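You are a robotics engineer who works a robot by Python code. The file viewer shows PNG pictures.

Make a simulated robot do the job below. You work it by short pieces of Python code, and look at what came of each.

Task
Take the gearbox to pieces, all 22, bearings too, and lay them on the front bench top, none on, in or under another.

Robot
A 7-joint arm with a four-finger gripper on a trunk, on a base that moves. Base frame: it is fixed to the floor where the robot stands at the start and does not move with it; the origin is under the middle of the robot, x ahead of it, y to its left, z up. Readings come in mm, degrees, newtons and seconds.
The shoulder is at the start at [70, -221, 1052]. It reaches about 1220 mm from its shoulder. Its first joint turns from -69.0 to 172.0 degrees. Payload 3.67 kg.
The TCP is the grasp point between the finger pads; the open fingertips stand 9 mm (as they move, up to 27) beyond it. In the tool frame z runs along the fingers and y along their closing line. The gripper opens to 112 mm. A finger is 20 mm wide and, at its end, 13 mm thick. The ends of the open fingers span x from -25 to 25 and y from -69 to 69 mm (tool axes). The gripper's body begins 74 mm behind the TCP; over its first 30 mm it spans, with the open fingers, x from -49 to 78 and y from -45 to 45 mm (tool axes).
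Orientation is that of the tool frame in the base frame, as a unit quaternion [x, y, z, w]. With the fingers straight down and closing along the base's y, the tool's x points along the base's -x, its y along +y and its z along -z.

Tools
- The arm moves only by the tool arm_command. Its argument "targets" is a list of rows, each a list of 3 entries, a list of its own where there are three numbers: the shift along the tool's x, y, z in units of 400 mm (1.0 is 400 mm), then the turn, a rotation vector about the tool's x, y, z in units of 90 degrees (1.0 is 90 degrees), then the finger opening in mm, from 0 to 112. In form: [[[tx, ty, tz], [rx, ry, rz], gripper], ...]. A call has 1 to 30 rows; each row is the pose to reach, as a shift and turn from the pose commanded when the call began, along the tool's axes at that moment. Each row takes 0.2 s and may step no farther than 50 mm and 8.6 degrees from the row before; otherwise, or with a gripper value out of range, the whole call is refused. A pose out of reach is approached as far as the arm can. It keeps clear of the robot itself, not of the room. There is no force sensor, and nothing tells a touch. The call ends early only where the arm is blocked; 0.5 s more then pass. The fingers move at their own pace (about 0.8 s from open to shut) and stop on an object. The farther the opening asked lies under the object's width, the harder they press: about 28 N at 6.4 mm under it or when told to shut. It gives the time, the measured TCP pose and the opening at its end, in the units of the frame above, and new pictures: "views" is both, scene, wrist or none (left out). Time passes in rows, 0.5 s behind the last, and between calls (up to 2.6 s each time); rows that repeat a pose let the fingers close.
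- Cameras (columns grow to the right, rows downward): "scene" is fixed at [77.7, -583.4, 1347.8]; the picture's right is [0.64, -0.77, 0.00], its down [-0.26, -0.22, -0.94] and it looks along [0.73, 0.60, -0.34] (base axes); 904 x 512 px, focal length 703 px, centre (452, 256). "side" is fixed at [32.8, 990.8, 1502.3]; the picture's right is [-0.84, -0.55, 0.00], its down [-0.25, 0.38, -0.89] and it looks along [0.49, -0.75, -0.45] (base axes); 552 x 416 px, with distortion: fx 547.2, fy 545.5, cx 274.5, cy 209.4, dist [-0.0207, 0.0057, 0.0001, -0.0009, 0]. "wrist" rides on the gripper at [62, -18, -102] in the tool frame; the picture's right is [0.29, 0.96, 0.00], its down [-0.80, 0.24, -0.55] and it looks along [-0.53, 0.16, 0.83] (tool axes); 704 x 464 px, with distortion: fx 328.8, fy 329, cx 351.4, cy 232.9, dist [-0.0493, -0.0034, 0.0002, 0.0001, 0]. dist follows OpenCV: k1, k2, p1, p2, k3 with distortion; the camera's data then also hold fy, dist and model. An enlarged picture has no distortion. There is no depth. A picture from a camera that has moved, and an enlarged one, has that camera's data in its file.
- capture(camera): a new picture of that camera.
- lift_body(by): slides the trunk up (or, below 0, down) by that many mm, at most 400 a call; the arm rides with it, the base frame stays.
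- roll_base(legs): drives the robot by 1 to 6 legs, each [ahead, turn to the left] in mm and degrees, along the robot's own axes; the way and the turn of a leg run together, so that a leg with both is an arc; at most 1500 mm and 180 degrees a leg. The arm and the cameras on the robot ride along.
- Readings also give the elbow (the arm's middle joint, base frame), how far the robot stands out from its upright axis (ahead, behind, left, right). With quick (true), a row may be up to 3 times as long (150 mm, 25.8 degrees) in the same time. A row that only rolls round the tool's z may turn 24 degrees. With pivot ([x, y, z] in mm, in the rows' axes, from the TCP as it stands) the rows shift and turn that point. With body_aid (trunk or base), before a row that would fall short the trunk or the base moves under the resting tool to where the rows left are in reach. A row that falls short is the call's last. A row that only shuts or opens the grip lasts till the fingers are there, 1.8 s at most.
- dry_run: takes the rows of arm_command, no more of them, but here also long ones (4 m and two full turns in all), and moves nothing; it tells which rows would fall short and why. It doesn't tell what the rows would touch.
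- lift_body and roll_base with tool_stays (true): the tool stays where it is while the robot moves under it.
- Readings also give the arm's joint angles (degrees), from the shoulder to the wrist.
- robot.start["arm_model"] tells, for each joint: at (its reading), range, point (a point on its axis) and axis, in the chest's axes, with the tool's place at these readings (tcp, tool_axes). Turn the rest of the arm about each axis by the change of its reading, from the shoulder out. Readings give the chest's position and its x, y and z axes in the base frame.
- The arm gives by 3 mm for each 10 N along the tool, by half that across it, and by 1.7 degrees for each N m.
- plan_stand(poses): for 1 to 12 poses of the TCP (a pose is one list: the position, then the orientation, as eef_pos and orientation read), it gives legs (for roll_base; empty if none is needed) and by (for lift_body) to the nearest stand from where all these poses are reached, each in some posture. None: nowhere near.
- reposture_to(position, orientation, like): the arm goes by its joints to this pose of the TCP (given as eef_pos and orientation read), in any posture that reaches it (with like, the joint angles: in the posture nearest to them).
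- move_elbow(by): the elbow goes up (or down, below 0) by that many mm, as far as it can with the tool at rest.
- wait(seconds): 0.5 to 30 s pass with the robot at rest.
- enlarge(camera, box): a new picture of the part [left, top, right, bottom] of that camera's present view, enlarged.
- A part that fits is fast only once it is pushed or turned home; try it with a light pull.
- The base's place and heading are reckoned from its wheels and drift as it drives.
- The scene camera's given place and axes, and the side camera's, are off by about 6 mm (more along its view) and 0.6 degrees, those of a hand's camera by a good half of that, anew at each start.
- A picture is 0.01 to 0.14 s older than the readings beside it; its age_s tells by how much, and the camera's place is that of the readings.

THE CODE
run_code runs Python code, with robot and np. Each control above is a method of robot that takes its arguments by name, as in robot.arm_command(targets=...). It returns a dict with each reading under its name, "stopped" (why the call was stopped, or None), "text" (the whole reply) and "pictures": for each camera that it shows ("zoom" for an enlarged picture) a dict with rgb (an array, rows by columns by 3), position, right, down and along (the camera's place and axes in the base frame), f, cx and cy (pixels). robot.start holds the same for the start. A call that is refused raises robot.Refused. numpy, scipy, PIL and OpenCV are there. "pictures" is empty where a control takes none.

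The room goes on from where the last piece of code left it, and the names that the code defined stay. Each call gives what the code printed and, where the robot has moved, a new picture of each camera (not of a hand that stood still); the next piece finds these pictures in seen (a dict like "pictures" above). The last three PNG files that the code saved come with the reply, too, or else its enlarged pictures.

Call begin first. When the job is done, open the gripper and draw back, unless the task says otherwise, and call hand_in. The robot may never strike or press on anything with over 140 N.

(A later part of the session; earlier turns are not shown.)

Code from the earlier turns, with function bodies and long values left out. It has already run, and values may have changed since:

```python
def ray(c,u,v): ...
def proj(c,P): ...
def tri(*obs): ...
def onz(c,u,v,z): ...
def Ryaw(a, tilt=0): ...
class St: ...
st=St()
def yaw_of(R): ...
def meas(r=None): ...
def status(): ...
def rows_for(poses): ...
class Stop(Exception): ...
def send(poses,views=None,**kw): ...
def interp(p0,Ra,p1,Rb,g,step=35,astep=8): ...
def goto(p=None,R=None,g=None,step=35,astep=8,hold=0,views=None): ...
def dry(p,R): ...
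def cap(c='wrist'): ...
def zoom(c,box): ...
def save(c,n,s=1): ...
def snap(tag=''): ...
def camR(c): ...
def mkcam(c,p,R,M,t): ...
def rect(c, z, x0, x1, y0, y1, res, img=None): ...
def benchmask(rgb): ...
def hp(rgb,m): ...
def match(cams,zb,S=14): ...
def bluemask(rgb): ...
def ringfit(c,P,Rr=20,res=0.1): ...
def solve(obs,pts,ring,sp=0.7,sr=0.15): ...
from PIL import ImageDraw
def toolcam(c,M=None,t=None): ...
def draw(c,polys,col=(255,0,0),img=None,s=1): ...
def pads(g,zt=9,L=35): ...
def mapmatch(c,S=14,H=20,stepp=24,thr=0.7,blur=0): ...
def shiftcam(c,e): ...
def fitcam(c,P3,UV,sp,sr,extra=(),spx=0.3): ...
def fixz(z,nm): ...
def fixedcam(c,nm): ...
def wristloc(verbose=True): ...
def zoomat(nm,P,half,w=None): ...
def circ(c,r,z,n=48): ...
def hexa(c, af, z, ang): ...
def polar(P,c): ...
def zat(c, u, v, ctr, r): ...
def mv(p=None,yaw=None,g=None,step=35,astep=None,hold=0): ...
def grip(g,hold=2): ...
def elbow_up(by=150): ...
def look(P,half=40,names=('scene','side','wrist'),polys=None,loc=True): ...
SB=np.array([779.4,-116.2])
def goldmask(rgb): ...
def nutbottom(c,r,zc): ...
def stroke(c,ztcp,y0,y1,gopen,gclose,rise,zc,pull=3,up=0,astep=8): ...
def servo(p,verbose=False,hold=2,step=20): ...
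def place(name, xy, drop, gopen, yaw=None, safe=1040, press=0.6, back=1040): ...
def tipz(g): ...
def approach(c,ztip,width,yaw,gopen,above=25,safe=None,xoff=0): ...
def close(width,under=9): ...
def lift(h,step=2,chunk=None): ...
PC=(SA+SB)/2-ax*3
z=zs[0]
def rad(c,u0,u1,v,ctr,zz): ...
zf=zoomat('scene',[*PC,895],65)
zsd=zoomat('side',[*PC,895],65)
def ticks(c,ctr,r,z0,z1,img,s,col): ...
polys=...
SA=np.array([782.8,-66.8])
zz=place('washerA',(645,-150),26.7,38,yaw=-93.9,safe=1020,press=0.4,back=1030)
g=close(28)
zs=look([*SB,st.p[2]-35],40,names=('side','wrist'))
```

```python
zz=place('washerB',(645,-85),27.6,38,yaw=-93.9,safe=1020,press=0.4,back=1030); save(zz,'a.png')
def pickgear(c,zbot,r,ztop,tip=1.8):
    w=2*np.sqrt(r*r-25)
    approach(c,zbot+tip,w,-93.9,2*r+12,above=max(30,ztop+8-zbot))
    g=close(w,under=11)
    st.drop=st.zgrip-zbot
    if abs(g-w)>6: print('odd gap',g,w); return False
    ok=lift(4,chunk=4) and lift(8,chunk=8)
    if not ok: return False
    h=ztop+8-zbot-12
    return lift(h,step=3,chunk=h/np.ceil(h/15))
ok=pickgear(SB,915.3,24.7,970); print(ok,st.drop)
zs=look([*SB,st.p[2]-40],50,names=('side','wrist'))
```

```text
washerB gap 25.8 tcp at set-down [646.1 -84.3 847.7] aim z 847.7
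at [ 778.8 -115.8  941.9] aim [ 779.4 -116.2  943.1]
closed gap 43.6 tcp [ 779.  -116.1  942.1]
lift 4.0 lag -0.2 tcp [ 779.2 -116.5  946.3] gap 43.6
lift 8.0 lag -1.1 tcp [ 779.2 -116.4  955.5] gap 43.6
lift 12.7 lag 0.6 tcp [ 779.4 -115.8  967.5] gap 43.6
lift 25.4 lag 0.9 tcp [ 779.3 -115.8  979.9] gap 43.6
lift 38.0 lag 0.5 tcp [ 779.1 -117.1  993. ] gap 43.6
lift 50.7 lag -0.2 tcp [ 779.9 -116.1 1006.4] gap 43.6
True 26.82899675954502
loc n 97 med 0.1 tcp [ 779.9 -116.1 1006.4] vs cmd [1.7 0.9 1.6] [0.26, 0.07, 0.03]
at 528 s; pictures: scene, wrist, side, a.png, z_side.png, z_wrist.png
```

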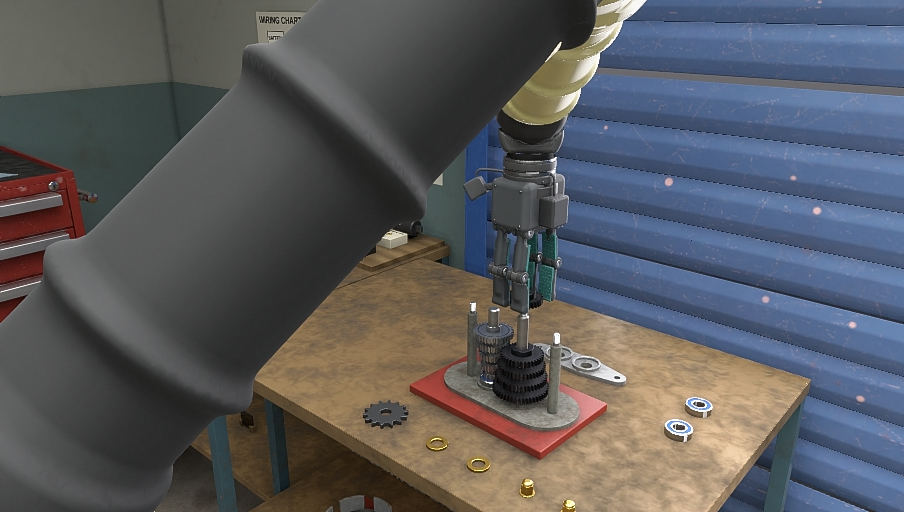

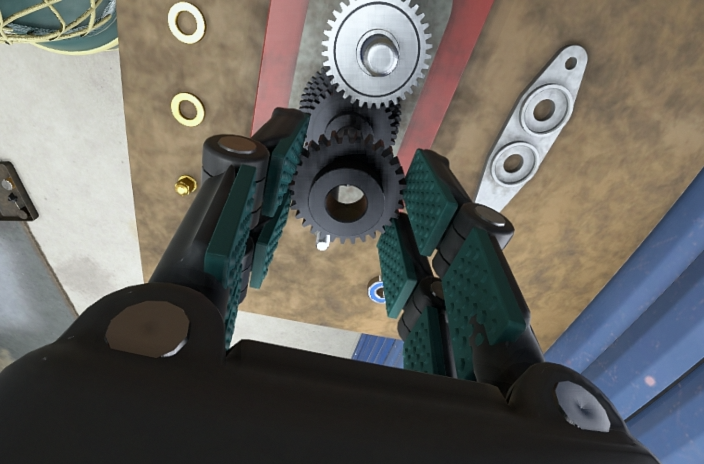

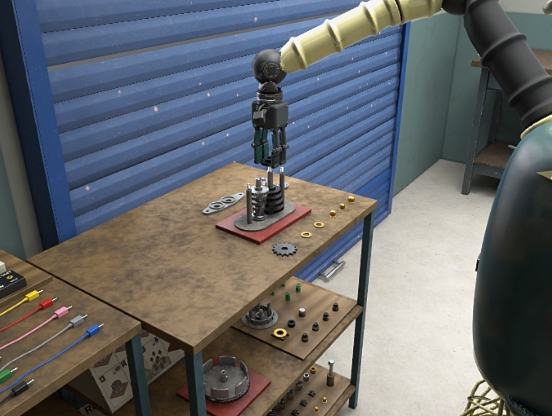

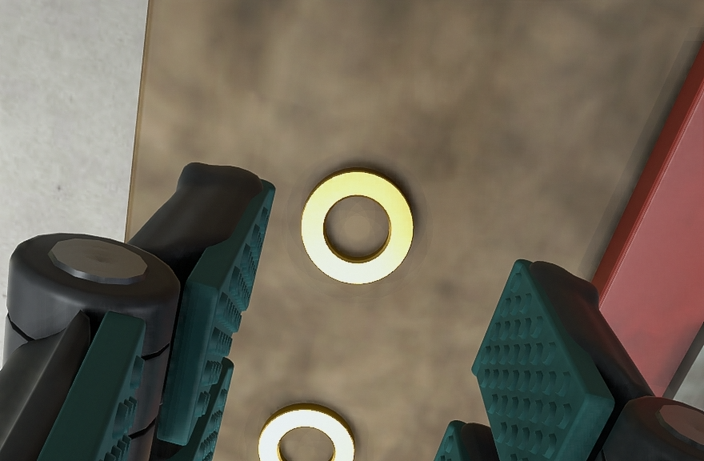

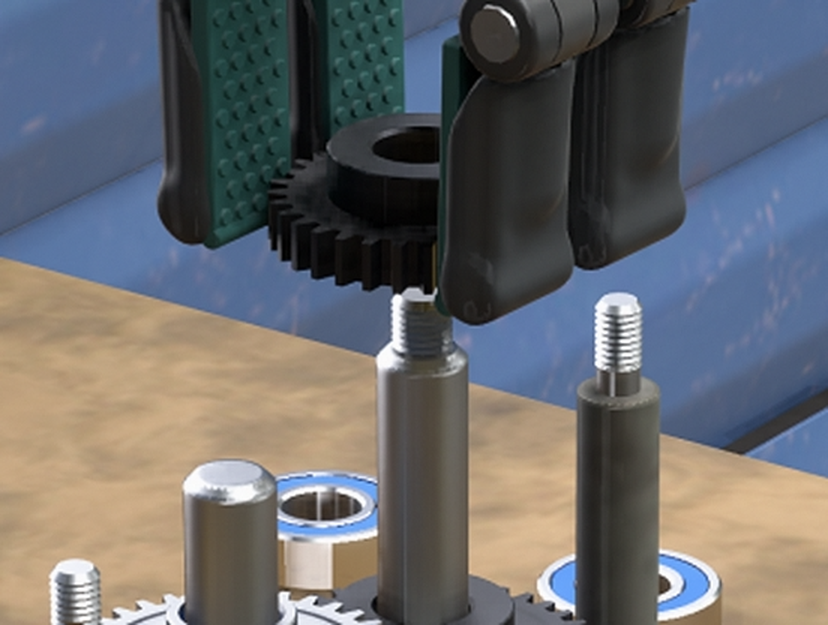

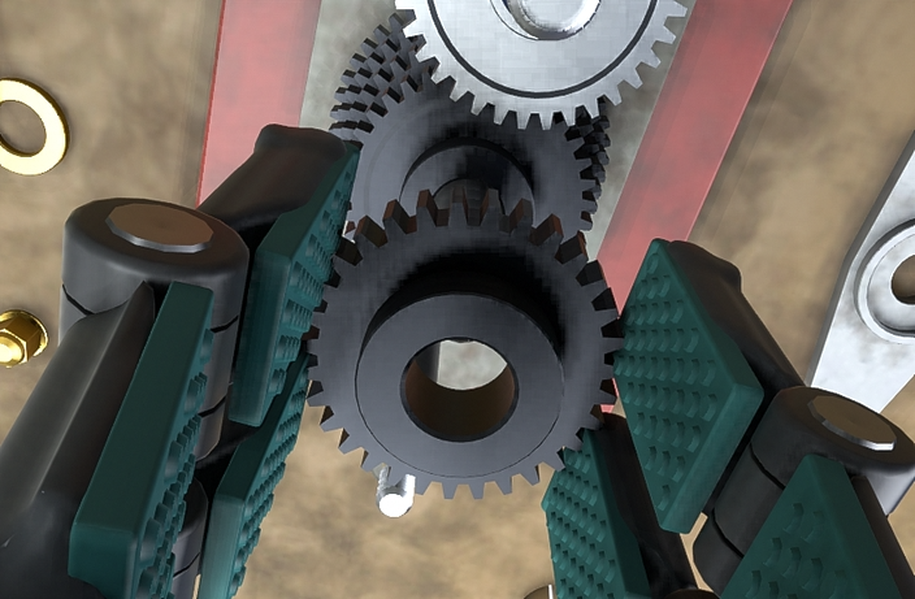

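```python
def pickgear(c,zbot,r,ztop,tip=2.2):
    w=2*np.sqrt((r-2.4)**2-25)
    approach(c,zbot+tip,w,-93.9,2*r+11,above=max(30,ztop+8-zbot))
    g=close(w,under=9)
    st.drop=st.zgrip-zbot
    if abs(g-w)>3.5: print('odd gap',g,w); return False
    ok=lift(4,chunk=4) and lift(8,chunk=8)
    if not ok: return False
    h=ztop+8-zbot-12
    ok=lift(h,step=3,chunk=h/np.ceil(h/20))
    return ok and abs(st.r['finger_gap']-g)<1.5
ims=[place('D5',(935,50),st.drop,60,yaw=-93.9,safe=1020,back=1030)['rgb']]
for nm,c,zb,r,zt,xy in (('L5',SA,915.3,27.6,956,(940,140)),('D4',SB,899.3,28.7,970,(860,230))):
    if not pickgear(c,zb,r,zt): print('problem at',nm); break
    ims.append(place(nm,xy,st.drop,2*r+10,yaw=-93.9,safe=1020,back=1030)['rgb'])
save(np.hstack([i[:455,:700] for i in ims]),'a.png',0.7)
```

```text
D5 gap 43.6 tcp at set-down [935.8  51.2 847.5] aim z 847.0
at [782.2 -67.4 943. ] aim [782.8 -66.8 943.4]
closed gap 49.5 tcp [782.1 -66.9 943. ]
lift 4.0 lag -0.1 tcp [782.7 -67.3 947.1] gap 49.5
lift 8.0 lag -0.8 tcp [782.7 -67.3 955.9] gap 49.5
lift 18.4 lag 0.1 tcp [783.  -67.2 974.1] gap 49.5
lift 36.7 lag -0.9 tcp [783.6 -66.6 993.5] gap 49.5
L5 gap 49.5 tcp at set-down [940.7 140.9 848.2] aim z 847.9
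at [ 779.  -116.4  926.8] aim [ 779.4 -116.2  927.2]
closed gap 52.8 tcp [ 779.1 -116.1  926.6]
lift 4.0 lag 0.1 tcp [ 779.5 -116.5  930.5] gap 52.8
lift 8.0 lag -0.2 tcp [ 779.8 -116.2  938.7] gap 52.8
lift 16.7 lag -0.6 tcp [ 779.2 -116.6  955.9] gap 52.8
lift 33.4 lag -0.6 tcp [ 779.5 -116.   972.6] gap 52.8
lift 50.0 lag -0.8 tcp [ 779.7 -116.1  989.5] gap 52.8
lift 66.7 lag -0.3 tcp [ 779.7 -115.7 1005.7] gap 52.8
D4 gap 52.8 tcp at set-down [861.2 231.3 847.7] aim z 847.4
at 594 s; pictures: scene, wrist, side, a.png
```

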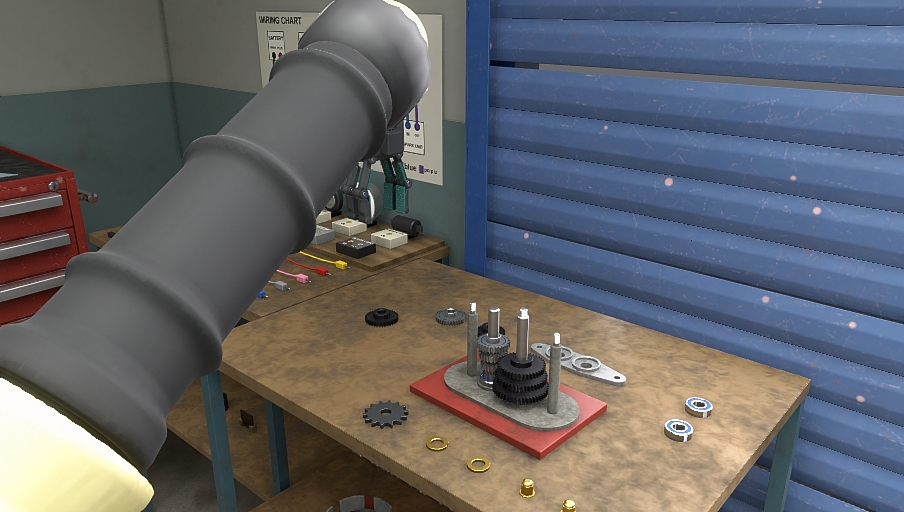

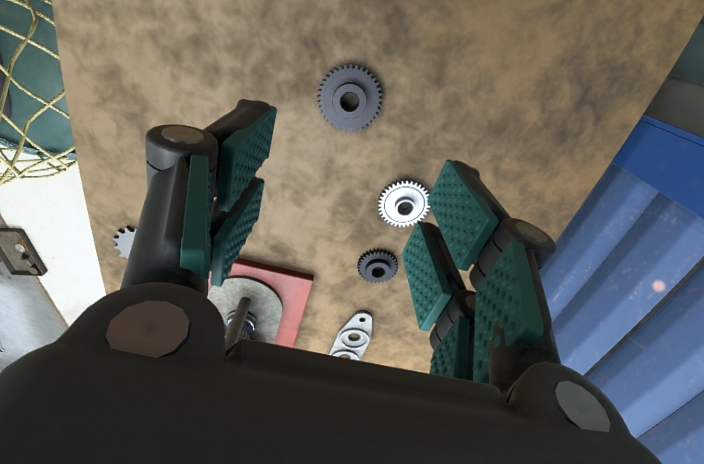

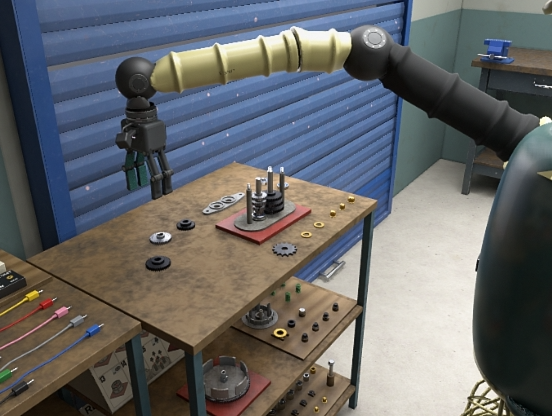

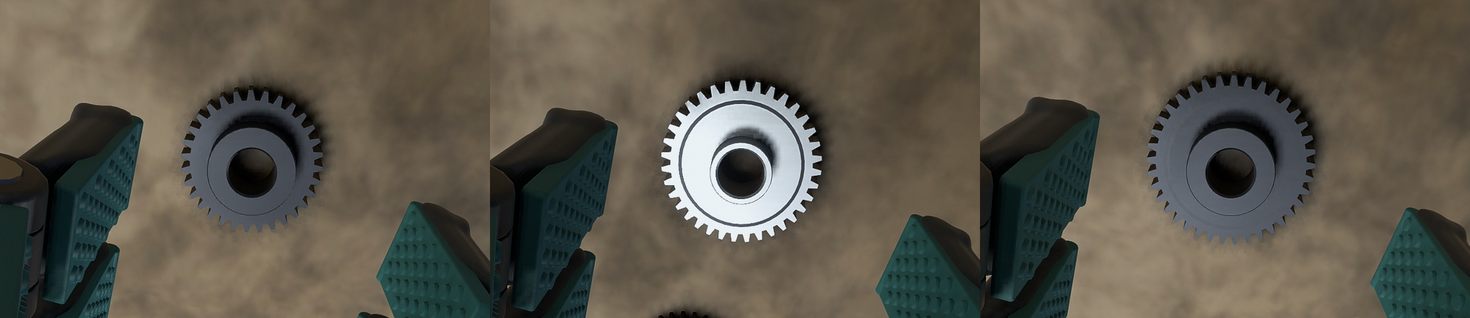

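```python
ims=[]
for nm,c,zb,r,zt,xy in (('L4',SA,899.3,23.6,956,(1015,-200)),('D3',SB,883.3,31.7,970,(850,320)),('L3',SA,883.3,20.6,956,(1015,-110))):
    if not pickgear(c,zb,r,zt): print('problem at',nm); break
    ims.append(place(nm,xy,st.drop,2*r+10,yaw=-93.9,safe=1020,back=1030)['rgb'])
save(np.hstack([i[:455,:700] for i in ims]),'a.png',0.7)
```

```text
at [782.7 -66.6 928.2] aim [782.8 -66.8 928. ]
closed gap 40.5 tcp [782.4 -66.4 927.7]
lift 4.0 lag 0.8 tcp [782.2 -66.3 930.9] gap 40.5
lift 8.0 lag 0.8 tcp [782.2 -66.6 938.1] gap 40.5
lift 17.6 lag -0.6 tcp [782.4 -66.1 956.3] gap 40.5
lift 35.1 lag -1.2 tcp [782.8 -66.4 974.4] gap 40.5
lift 52.7 lag -2.2 tcp [782.8 -65.8 993. ] gap 40.5
L4 gap 40.5 tcp at set-down [1015.5 -200.4  848.5] aim z 848.6
at [ 778.6 -115.4  910.4] aim [ 779.4 -116.2  910.6]
closed gap 58.4 tcp [ 779.3 -115.5  910.2]
lift 4.0 lag 0.9 tcp [ 779.3 -115.7  913.3] gap 58.4
lift 8.0 lag 0.5 tcp [ 779.1 -115.7  920.7] gap 58.4
lift 16.5 lag -0.9 tcp [ 779.7 -116.   938.2] gap 58.4
lift 33.1 lag -1.0 tcp [ 779.8 -116.   954.8] gap 58.4
lift 49.6 lag -1.0 tcp [ 779.5 -115.8  971.3] gap 58.4
lift 66.2 lag -1.1 tcp [ 780.7 -116.2  988. ] gap 58.4
lift 82.7 lag -0.6 tcp [ 780.4 -116.1 1004. ] gap 58.4
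D3 gap 58.4 tcp at set-down [851.2 322.3 847.3] aim z 847.1
at [782.1 -66.9 911.8] aim [782.8 -66.8 912.2]
closed gap 34.7 tcp [782.4 -67.4 912.5]
lift 4.0 lag 0.8 tcp [782.5 -67.8 915.7] gap 34.7
lift 8.0 lag 0.5 tcp [782.6 -66.9 923.3] gap 34.7
lift 17.2 lag -0.4 tcp [782.9 -67.2 940.9] gap 34.7
lift 34.3 lag 0.1 tcp [782.7 -67.  957.6] gap 34.7
lift 51.5 lag -0.1 tcp [783.  -66.9 974.9] gap 34.7
lift 68.7 lag -1.1 tcp [783.5 -66.8 993. ] gap 34.7
L3 gap 34.7 tcp at set-down [1015.6 -108.9  849.1] aim z 849.4
at 681 s; pictures: scene, wrist, side, a.png
```

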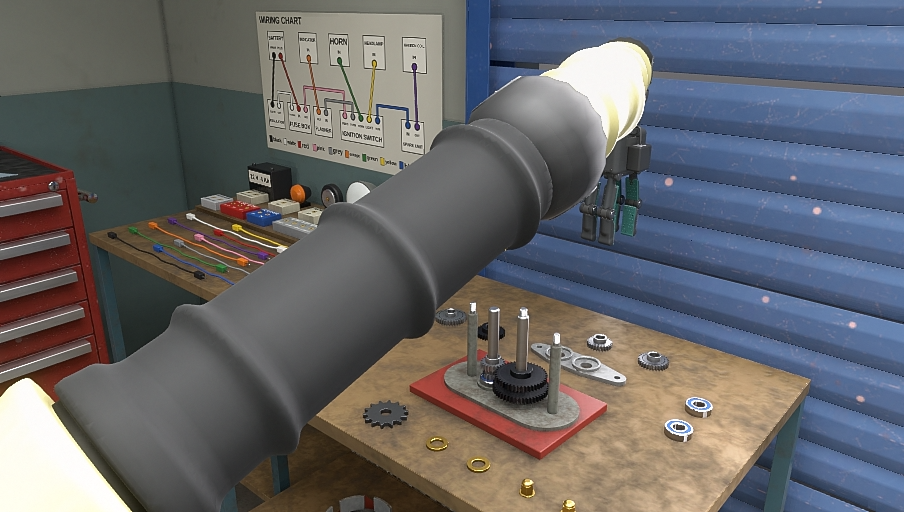

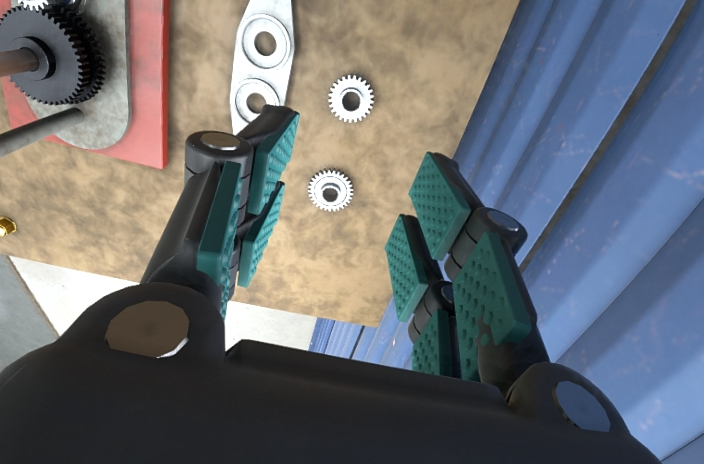

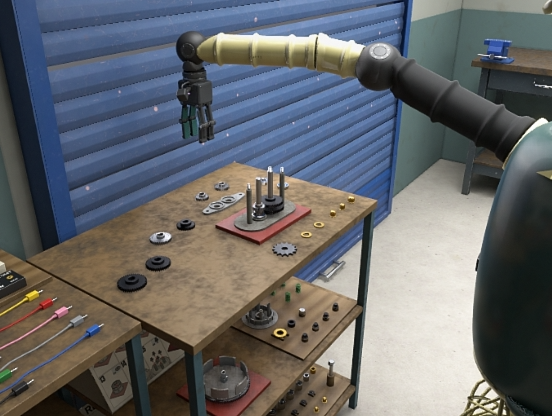

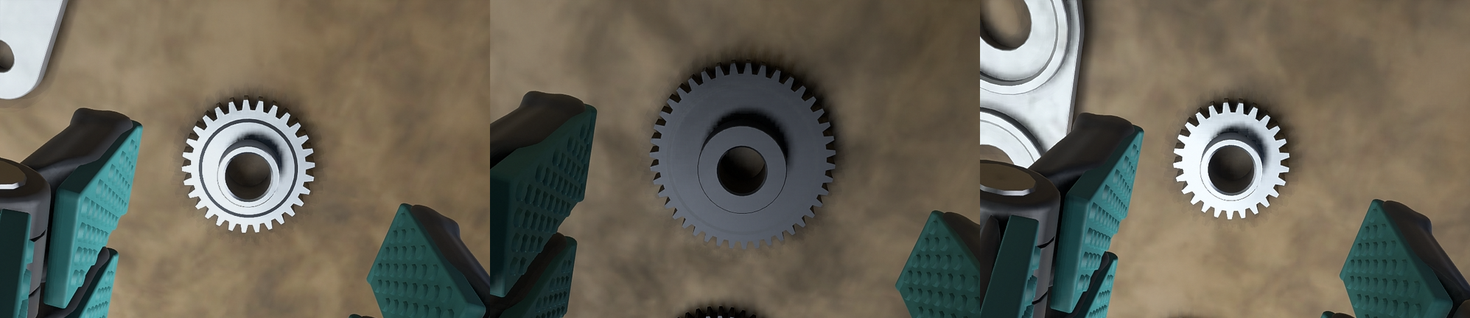

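```python
mv([*SB,1020],g=42); print(elbow_up(300)); w=wristloc()
def toolpts(P): return w['tp']+w['tR'].apply(np.array(P,float))
def box(x0,x1,y0,y1,z): return toolpts([[x0,y0,z],[x1,y0,z],[x1,y1,z],[x0,y1,z],[x0,y0,z]])
polys=[box(-49,78,-45,45,-74),box(-25,25,-34,34,-74),toolpts([[0,0,27],[0,0,-74]])]
c1=zoomat('scene',w['tp']+[0,0,60],95); c2=zoomat('side',w['tp']+[0,0,60],95)
draw(c1,polys,s=1.3).save('a.png'); draw(c2,polys,s=1.6).save('b.png')
c3=zoomat('scene',[*PC,865],45); draw(c3,[circ(SA,17.5,851.2),circ(SA,21.5,845.2),circ(SB,15,883.3),circ(SB,34.6,876.3)],s=1.3).save('c.png')
```

```text
[380.8, -269.6, 1468.3]
loc n 60 med 0.09 tcp [ 781.1 -114.5 1022.9] vs cmd [1.7 1.7 2.9] [0.18, 0.07, -0.12]
at 684 s; pictures: scene, wrist, side, a.png, b.png, c.png
```

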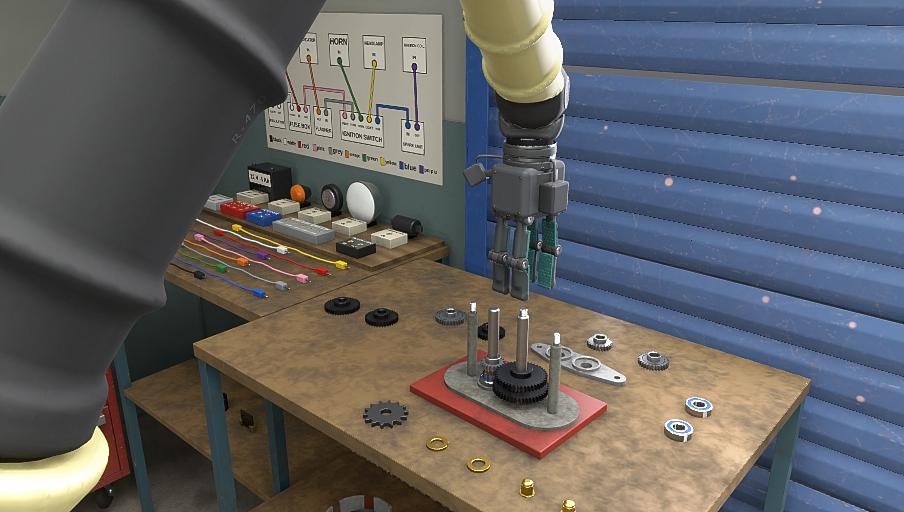

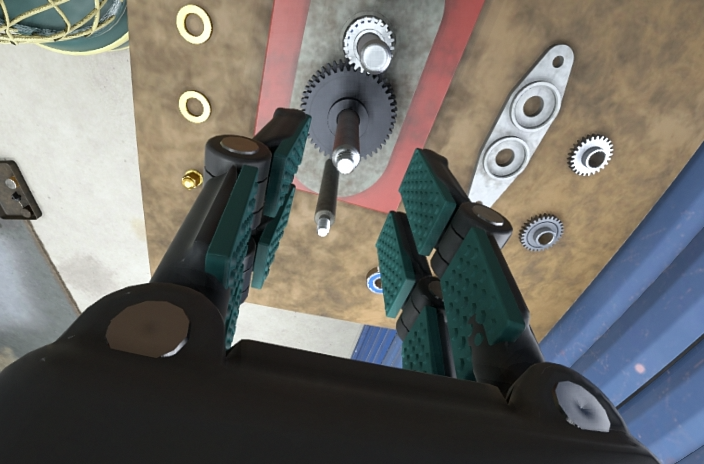

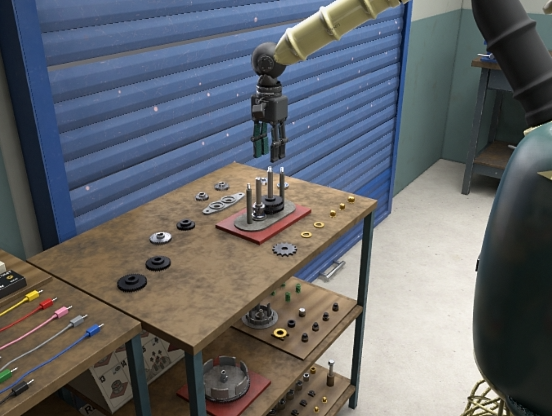

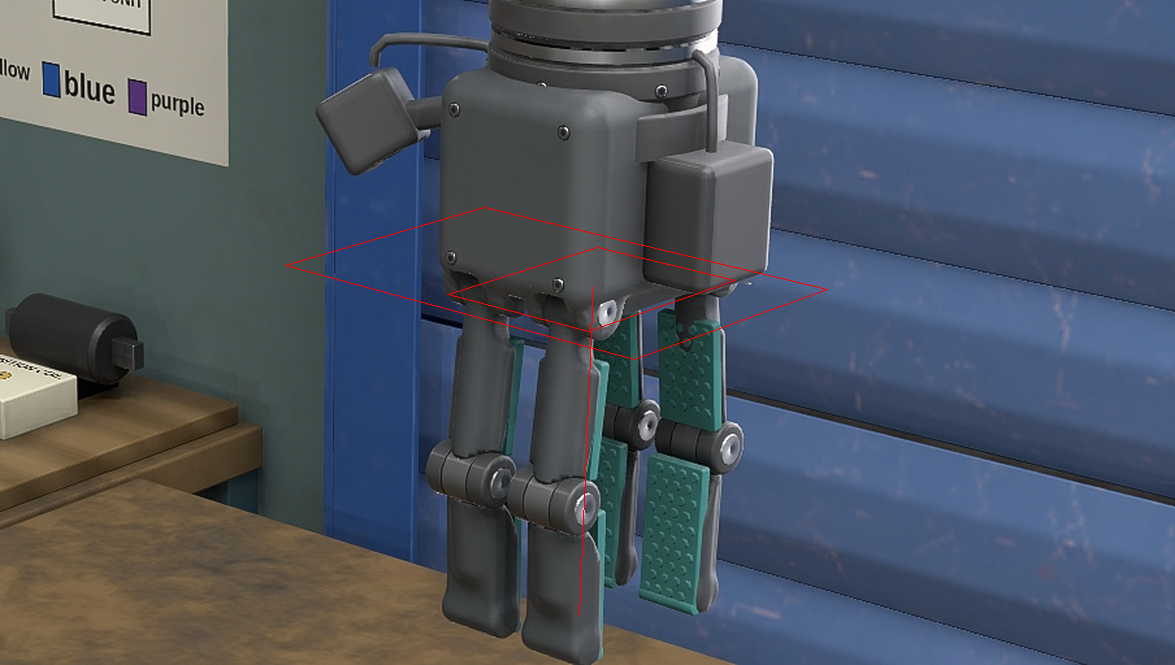

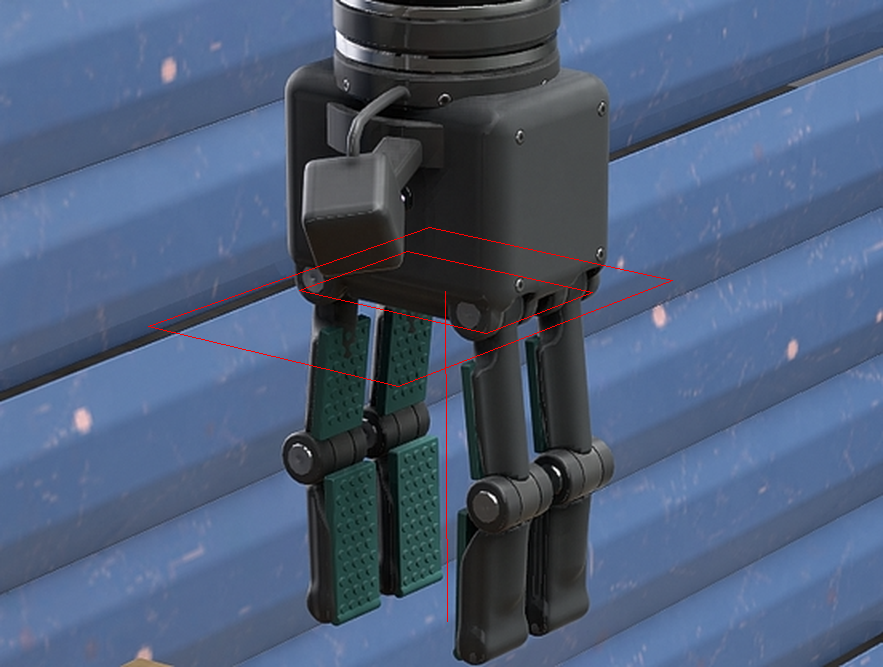

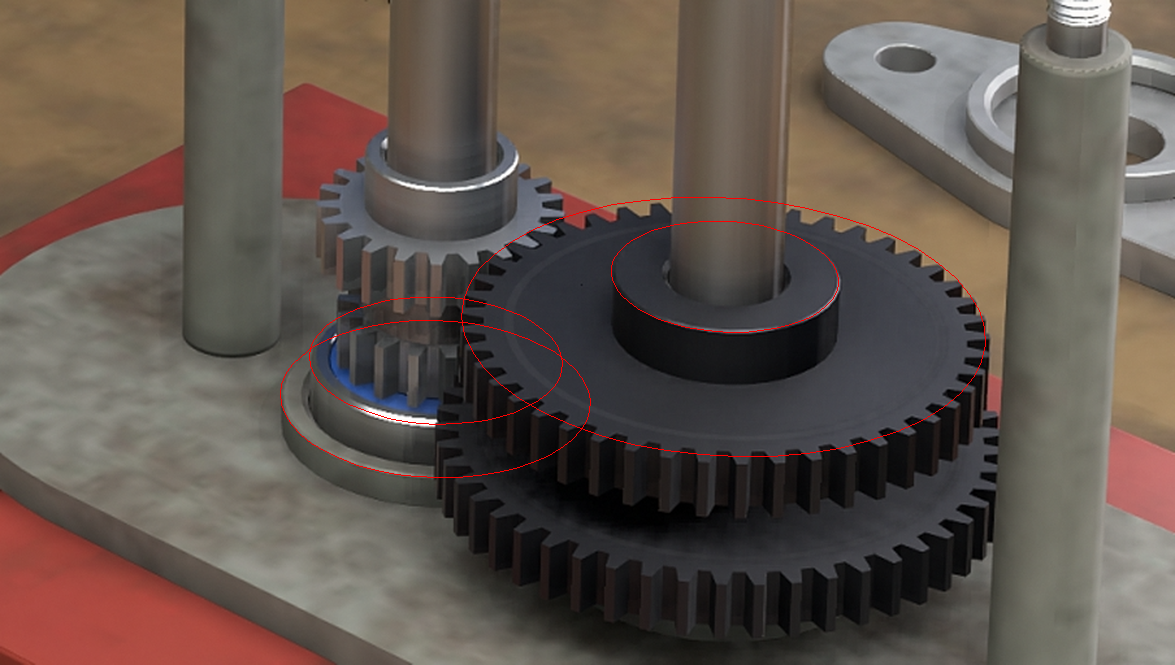

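```python
approach(SB,878.0,28.3,-93.9,42,above=100)
g=close(28.3); st.drop=st.zgrip-867.3
ok=lift(4) and lift(8) and lift(99,step=3,chunk=19.8)
print(ok,st.drop)
zs=look([*SB,st.p[2]-40],50,names=('side','wrist'))
```

```text
at [ 779.6 -116.1  904.5] aim [ 779.4 -116.2  904.7]
closed gap 27.5 tcp [ 779.7 -116.5  904.5]
lift 4.0 lag 0.3 tcp [ 779.7 -116.7  908.2] gap 27.5
lift 8.0 lag -0.2 tcp [ 779.6 -116.7  916.4] gap 27.5
lift 19.8 lag 0.2 tcp [ 779.1 -116.7  936.1] gap 27.5
lift 39.6 lag 1.0 tcp [ 779.2 -116.7  955.1] gap 27.5
lift 59.4 lag 0.5 tcp [ 780.  -116.7  975.3] gap 27.5
lift 79.2 lag 0.3 tcp [ 780.1 -117.6  995.3] gap 27.5
lift 99.0 lag -0.6 tcp [ 780.1 -117.4 1016. ] gap 27.5
True 37.17679377757008
loc n 53 med 0.08 tcp [ 780.1 -117.4 1016. ] vs cmd [1.6 0.9 2. ] [0.16, 0.12, -0.09]
at 702 s; pictures: scene, wrist, side, z_side.png, z_wrist.png
```

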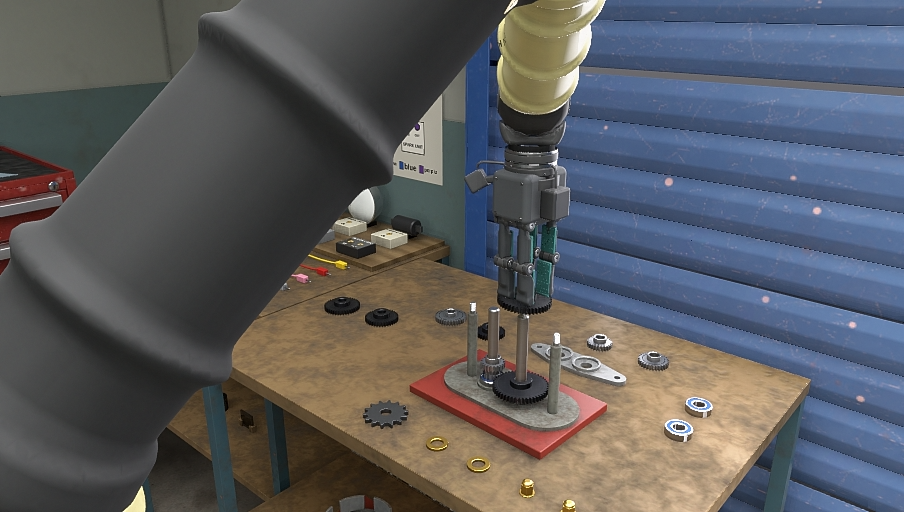

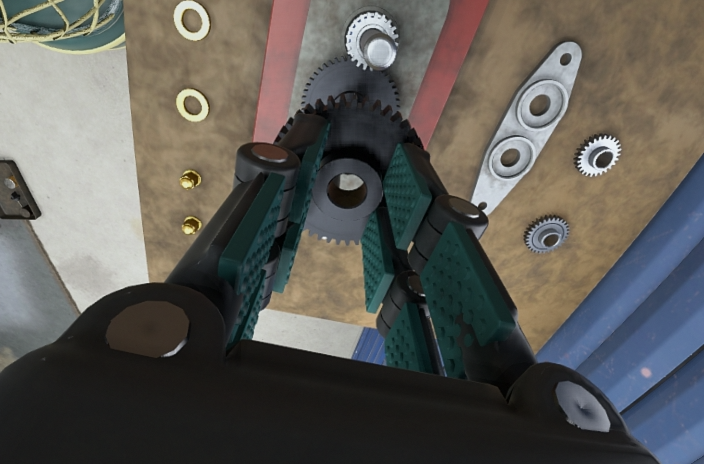

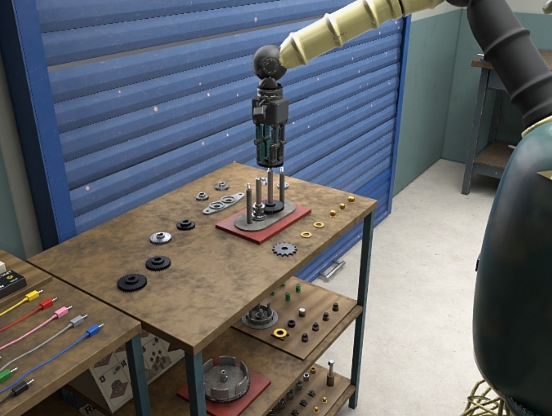

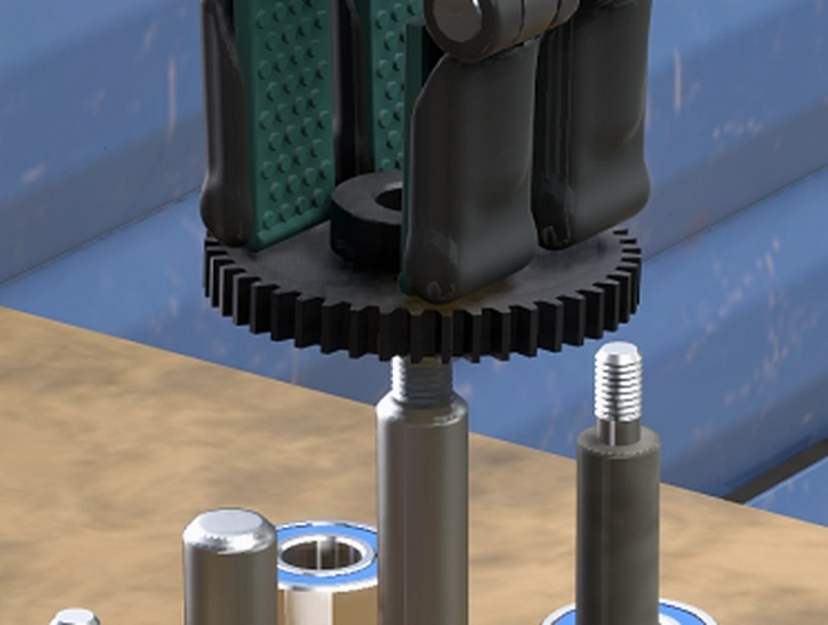

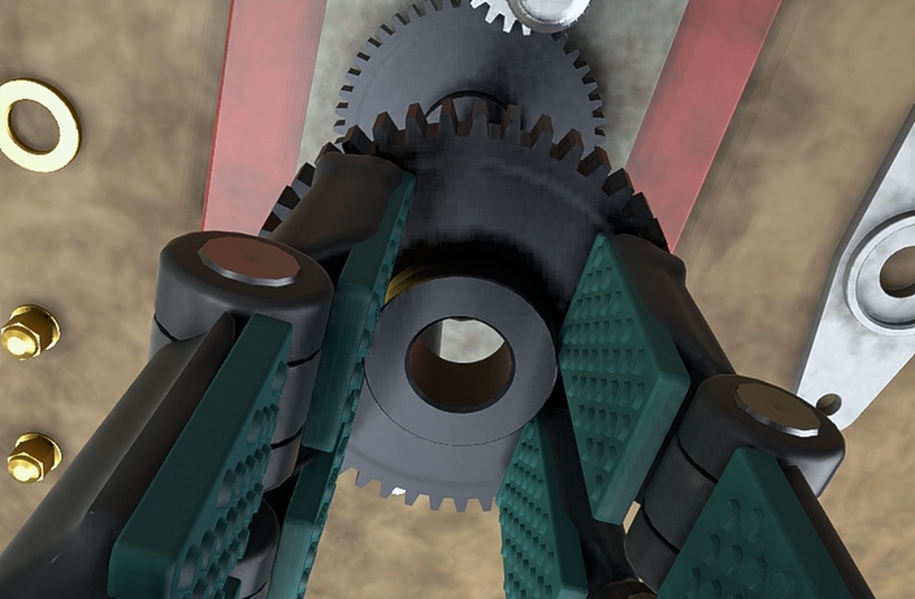

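```python
ims=[place('D2',(755,320),st.drop,42,yaw=-93.9,safe=1035,back=1030)['rgb']]
if pickgear(SA,867.3,17.6,956):
    ims.append(place('L2',(1010,-290),st.drop,45,yaw=-93.9,safe=1020,back=1030)['rgb'])
    mv([740,-95,1020],yaw=-3.9,g=60); print(elbow_up(300))
    zs=look([*PC,860],45,names=('scene','wrist'))
save(np.hstack([i[:455,:700] for i in ims]),'a.png',0.7)
```

```text
D2 gap 27.5 tcp at set-down [755.9 321.5 857.7] aim z 857.3
at [782.7 -66.7 896.8] aim [782.8 -66.8 896.2]
closed gap 28.8 tcp [782.6 -66.6 896.6]
lift 4.0 lag 0.3 tcp [782.4 -66.7 900.3] gap 28.8
lift 8.0 lag -0.5 tcp [782.6 -67.1 908.8] gap 28.8
lift 16.9 lag 0.1 tcp [782.9 -67.3 925.7] gap 28.8
lift 33.9 lag 0.6 tcp [782.9 -67.2 942. ] gap 28.8
lift 50.8 lag 1.1 tcp [782.7 -67.4 958.5] gap 28.8
lift 67.8 lag 0.5 tcp [782.4 -67.  976.1] gap 28.8
lift 84.7 lag -0.2 tcp [781.9 -67.8 993.7] gap 28.8
L2 gap 28.8 tcp at set-down [1011.1 -290.   850.3] aim z 849.4
[366.9, -278.1, 1475.9]
loc n 201 med 0.07 tcp [ 741.5  -92.5 1020.3] vs cmd [1.5 2.5 0.3] [-0.04, 0.05, -0.24]
at 752 s; pictures: scene, wrist, side, z_scene.png, z_wrist.png, a.png
```

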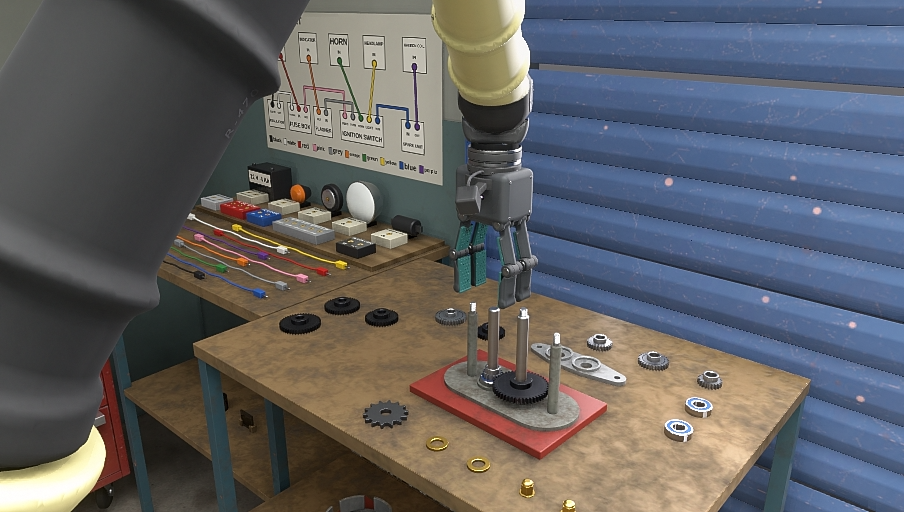

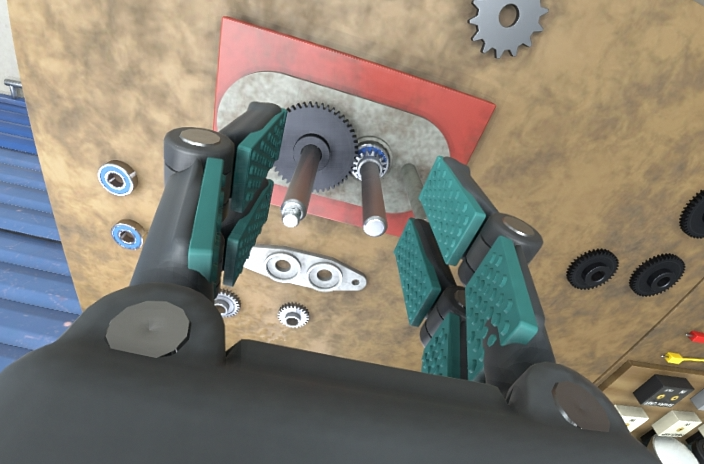

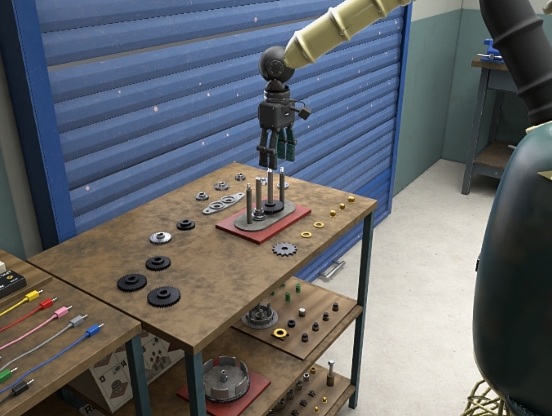

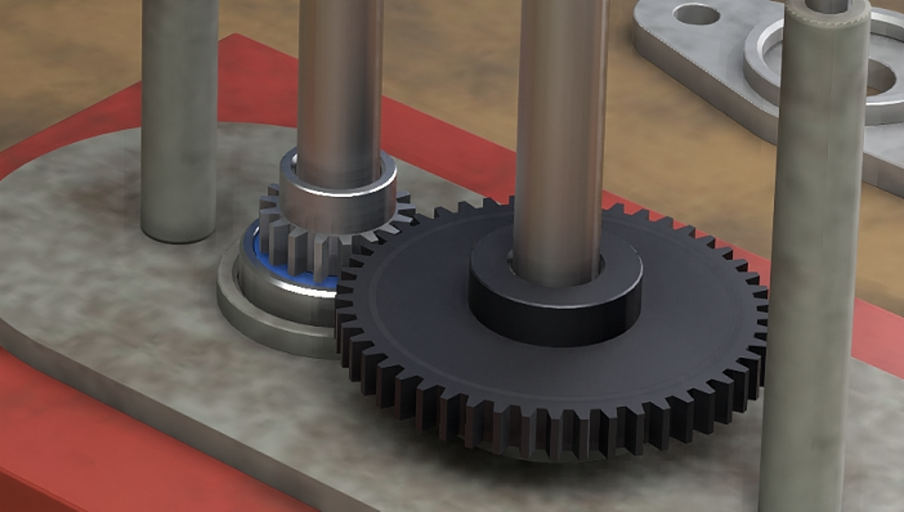

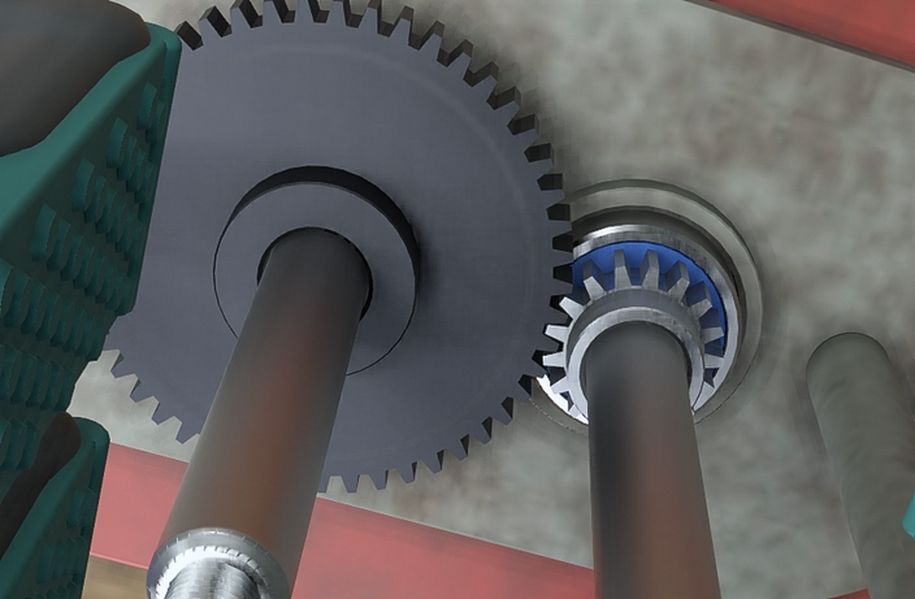

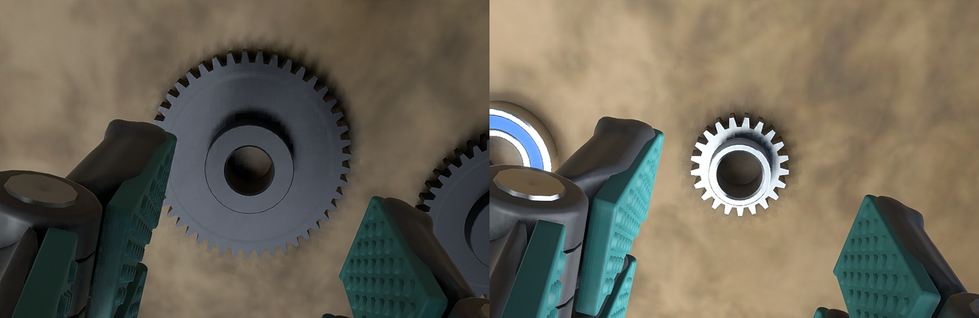

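```python
mv([700,-110,1060],g=27); mv(yaw=-183.9,hold=1); status()
RH=Ryaw(-183.9,90); print(RH.as_matrix().round(2))
zH=RH.apply([0,0,1])
pB=np.array([*SB,932])-zH*20.8
pre=pB-zH*55
path=[([pre[0],pre[1],1040],RH,27),(pre,RH,27),(pB,RH,27),(pB+[0,0,140],RH,27),([735,110,1072],RH,27),([735,110,1000],Ryaw(-183.9),27),([735,110,850],Ryaw(-183.9),27)]
print(robot.dry_run(targets=rows_for(path))['text'])
goto([pre[0],pre[1],1040],RH,astep=6,hold=2); print(st.r['text'])
```

```text
t 756.4 pos [ 699.5 -111.  1062.9] err [-0.5 -1.   2.9] roterr [0.23, -0.12, 0.0] yaw 176.1 gap 27.0 q [150.6, 18.5, 31.2, 103.3, 146.7, 62.5, 42.3] stop None
[[ 0.  -0.1  1. ]
 [-0.  -1.  -0.1]
 [ 1.   0.  -0. ]]
every row is in reach
clock: 760.8
eef_pos: [703.3, -111.6, 1041.4]
orientation: [0.708, -0.023, 0.705, 0.024]
finger_gap: 27.0
joint angles: [144.2, 15.0, 27.8, 137.6, 17.6, 85.1, 149.7]
elbow: [395.1, -340.7, 1449.5]
joints allow a turn about the tool's z of: [130.0, -70.0]
trunk travel left (down, up): [-504.0, 336.0]
robot x, y, heading: [2.5, 3.5, -0.1]
stands out: [733.0, 280.0, 300.0, 425.0]
chest position: [0.0, -0.5, 1056.7]
chest axes: [[1.0, 0.0001, 0.0], [-0.0001, 1.0, 0.0002], [0.0, -0.0002, 1.0]]
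at 761 s; pictures: scene, wrist, side
```

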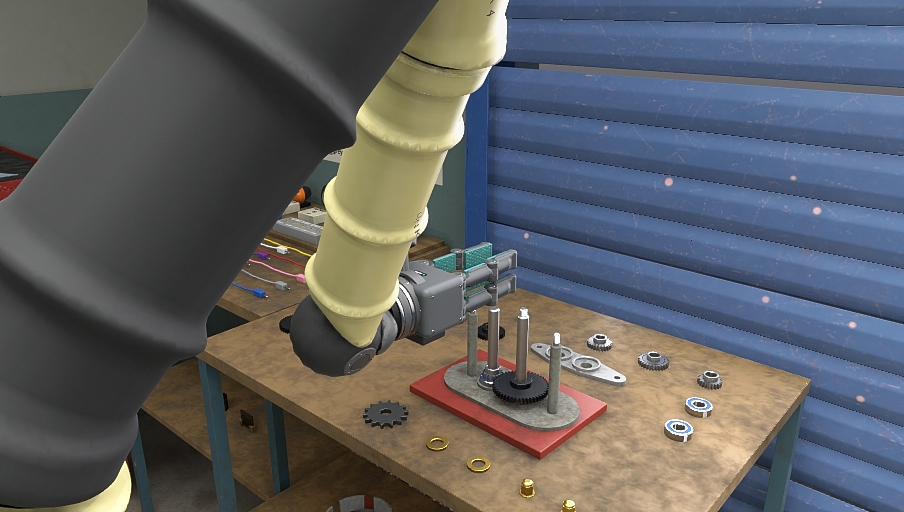

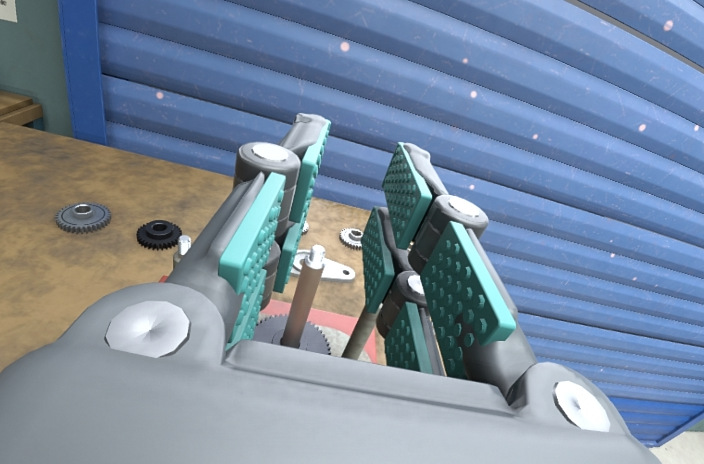

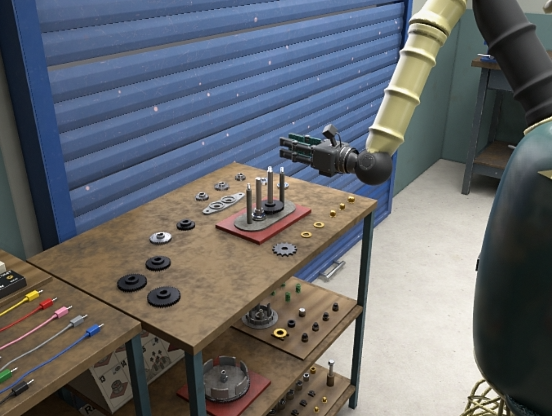

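```python
goto(pre,RH,step=15,hold=2); status(); w=wristloc()
goto(pB,RH,step=6,hold=2); status(); w=wristloc()
p,R=meas()
print('shaft in tool frame',w['tR'].inv().apply(np.array([*SB,932])-w['tp']))
def tp(P,w): return w['tp']+w['tR'].apply(np.array(P,float))
polys=[circ(SB,7.5,958),circ(SB,4,970)]
zs=look([*SB,940],45,names=('scene','side','wrist'),polys=polys,loc=False)
```

```text
t 762.9 pos [ 703.1 -111.7  933.6] err [-0.7 -0.7  1.6] roterr [0.24, -0.09, 0.09] yaw 69.7 gap 27.0 q [130.8, 11.0, 24.8, 135.5, 11.7, 95.8, 155.4] stop None
loc n 56 med 0.05 tcp [ 703.8 -110.9  933.9] vs cmd [0.  0.2 1.9] [0.33, -0.17, 0.16]
t 765.3 pos [ 759.8 -114.9  932.8] err [ 1.2 -0.1  0.8] roterr [0.32, -0.01, 0.17] yaw 88.1 gap 27.0 q [128.7, 14.9, 26.3, 128.9, 8.9, 90.1, 150.5] stop None
loc n 27 med 0.07 tcp [ 759.4 -113.9  933.3] vs cmd [0.8 0.9 1.3] [0.27, -0.12, 0.17]
shaft in tool frame [-1.3  1.  20.1]
at 765 s; pictures: scene, wrist, side, z_scene.png, z_side.png, z_wrist.png
```

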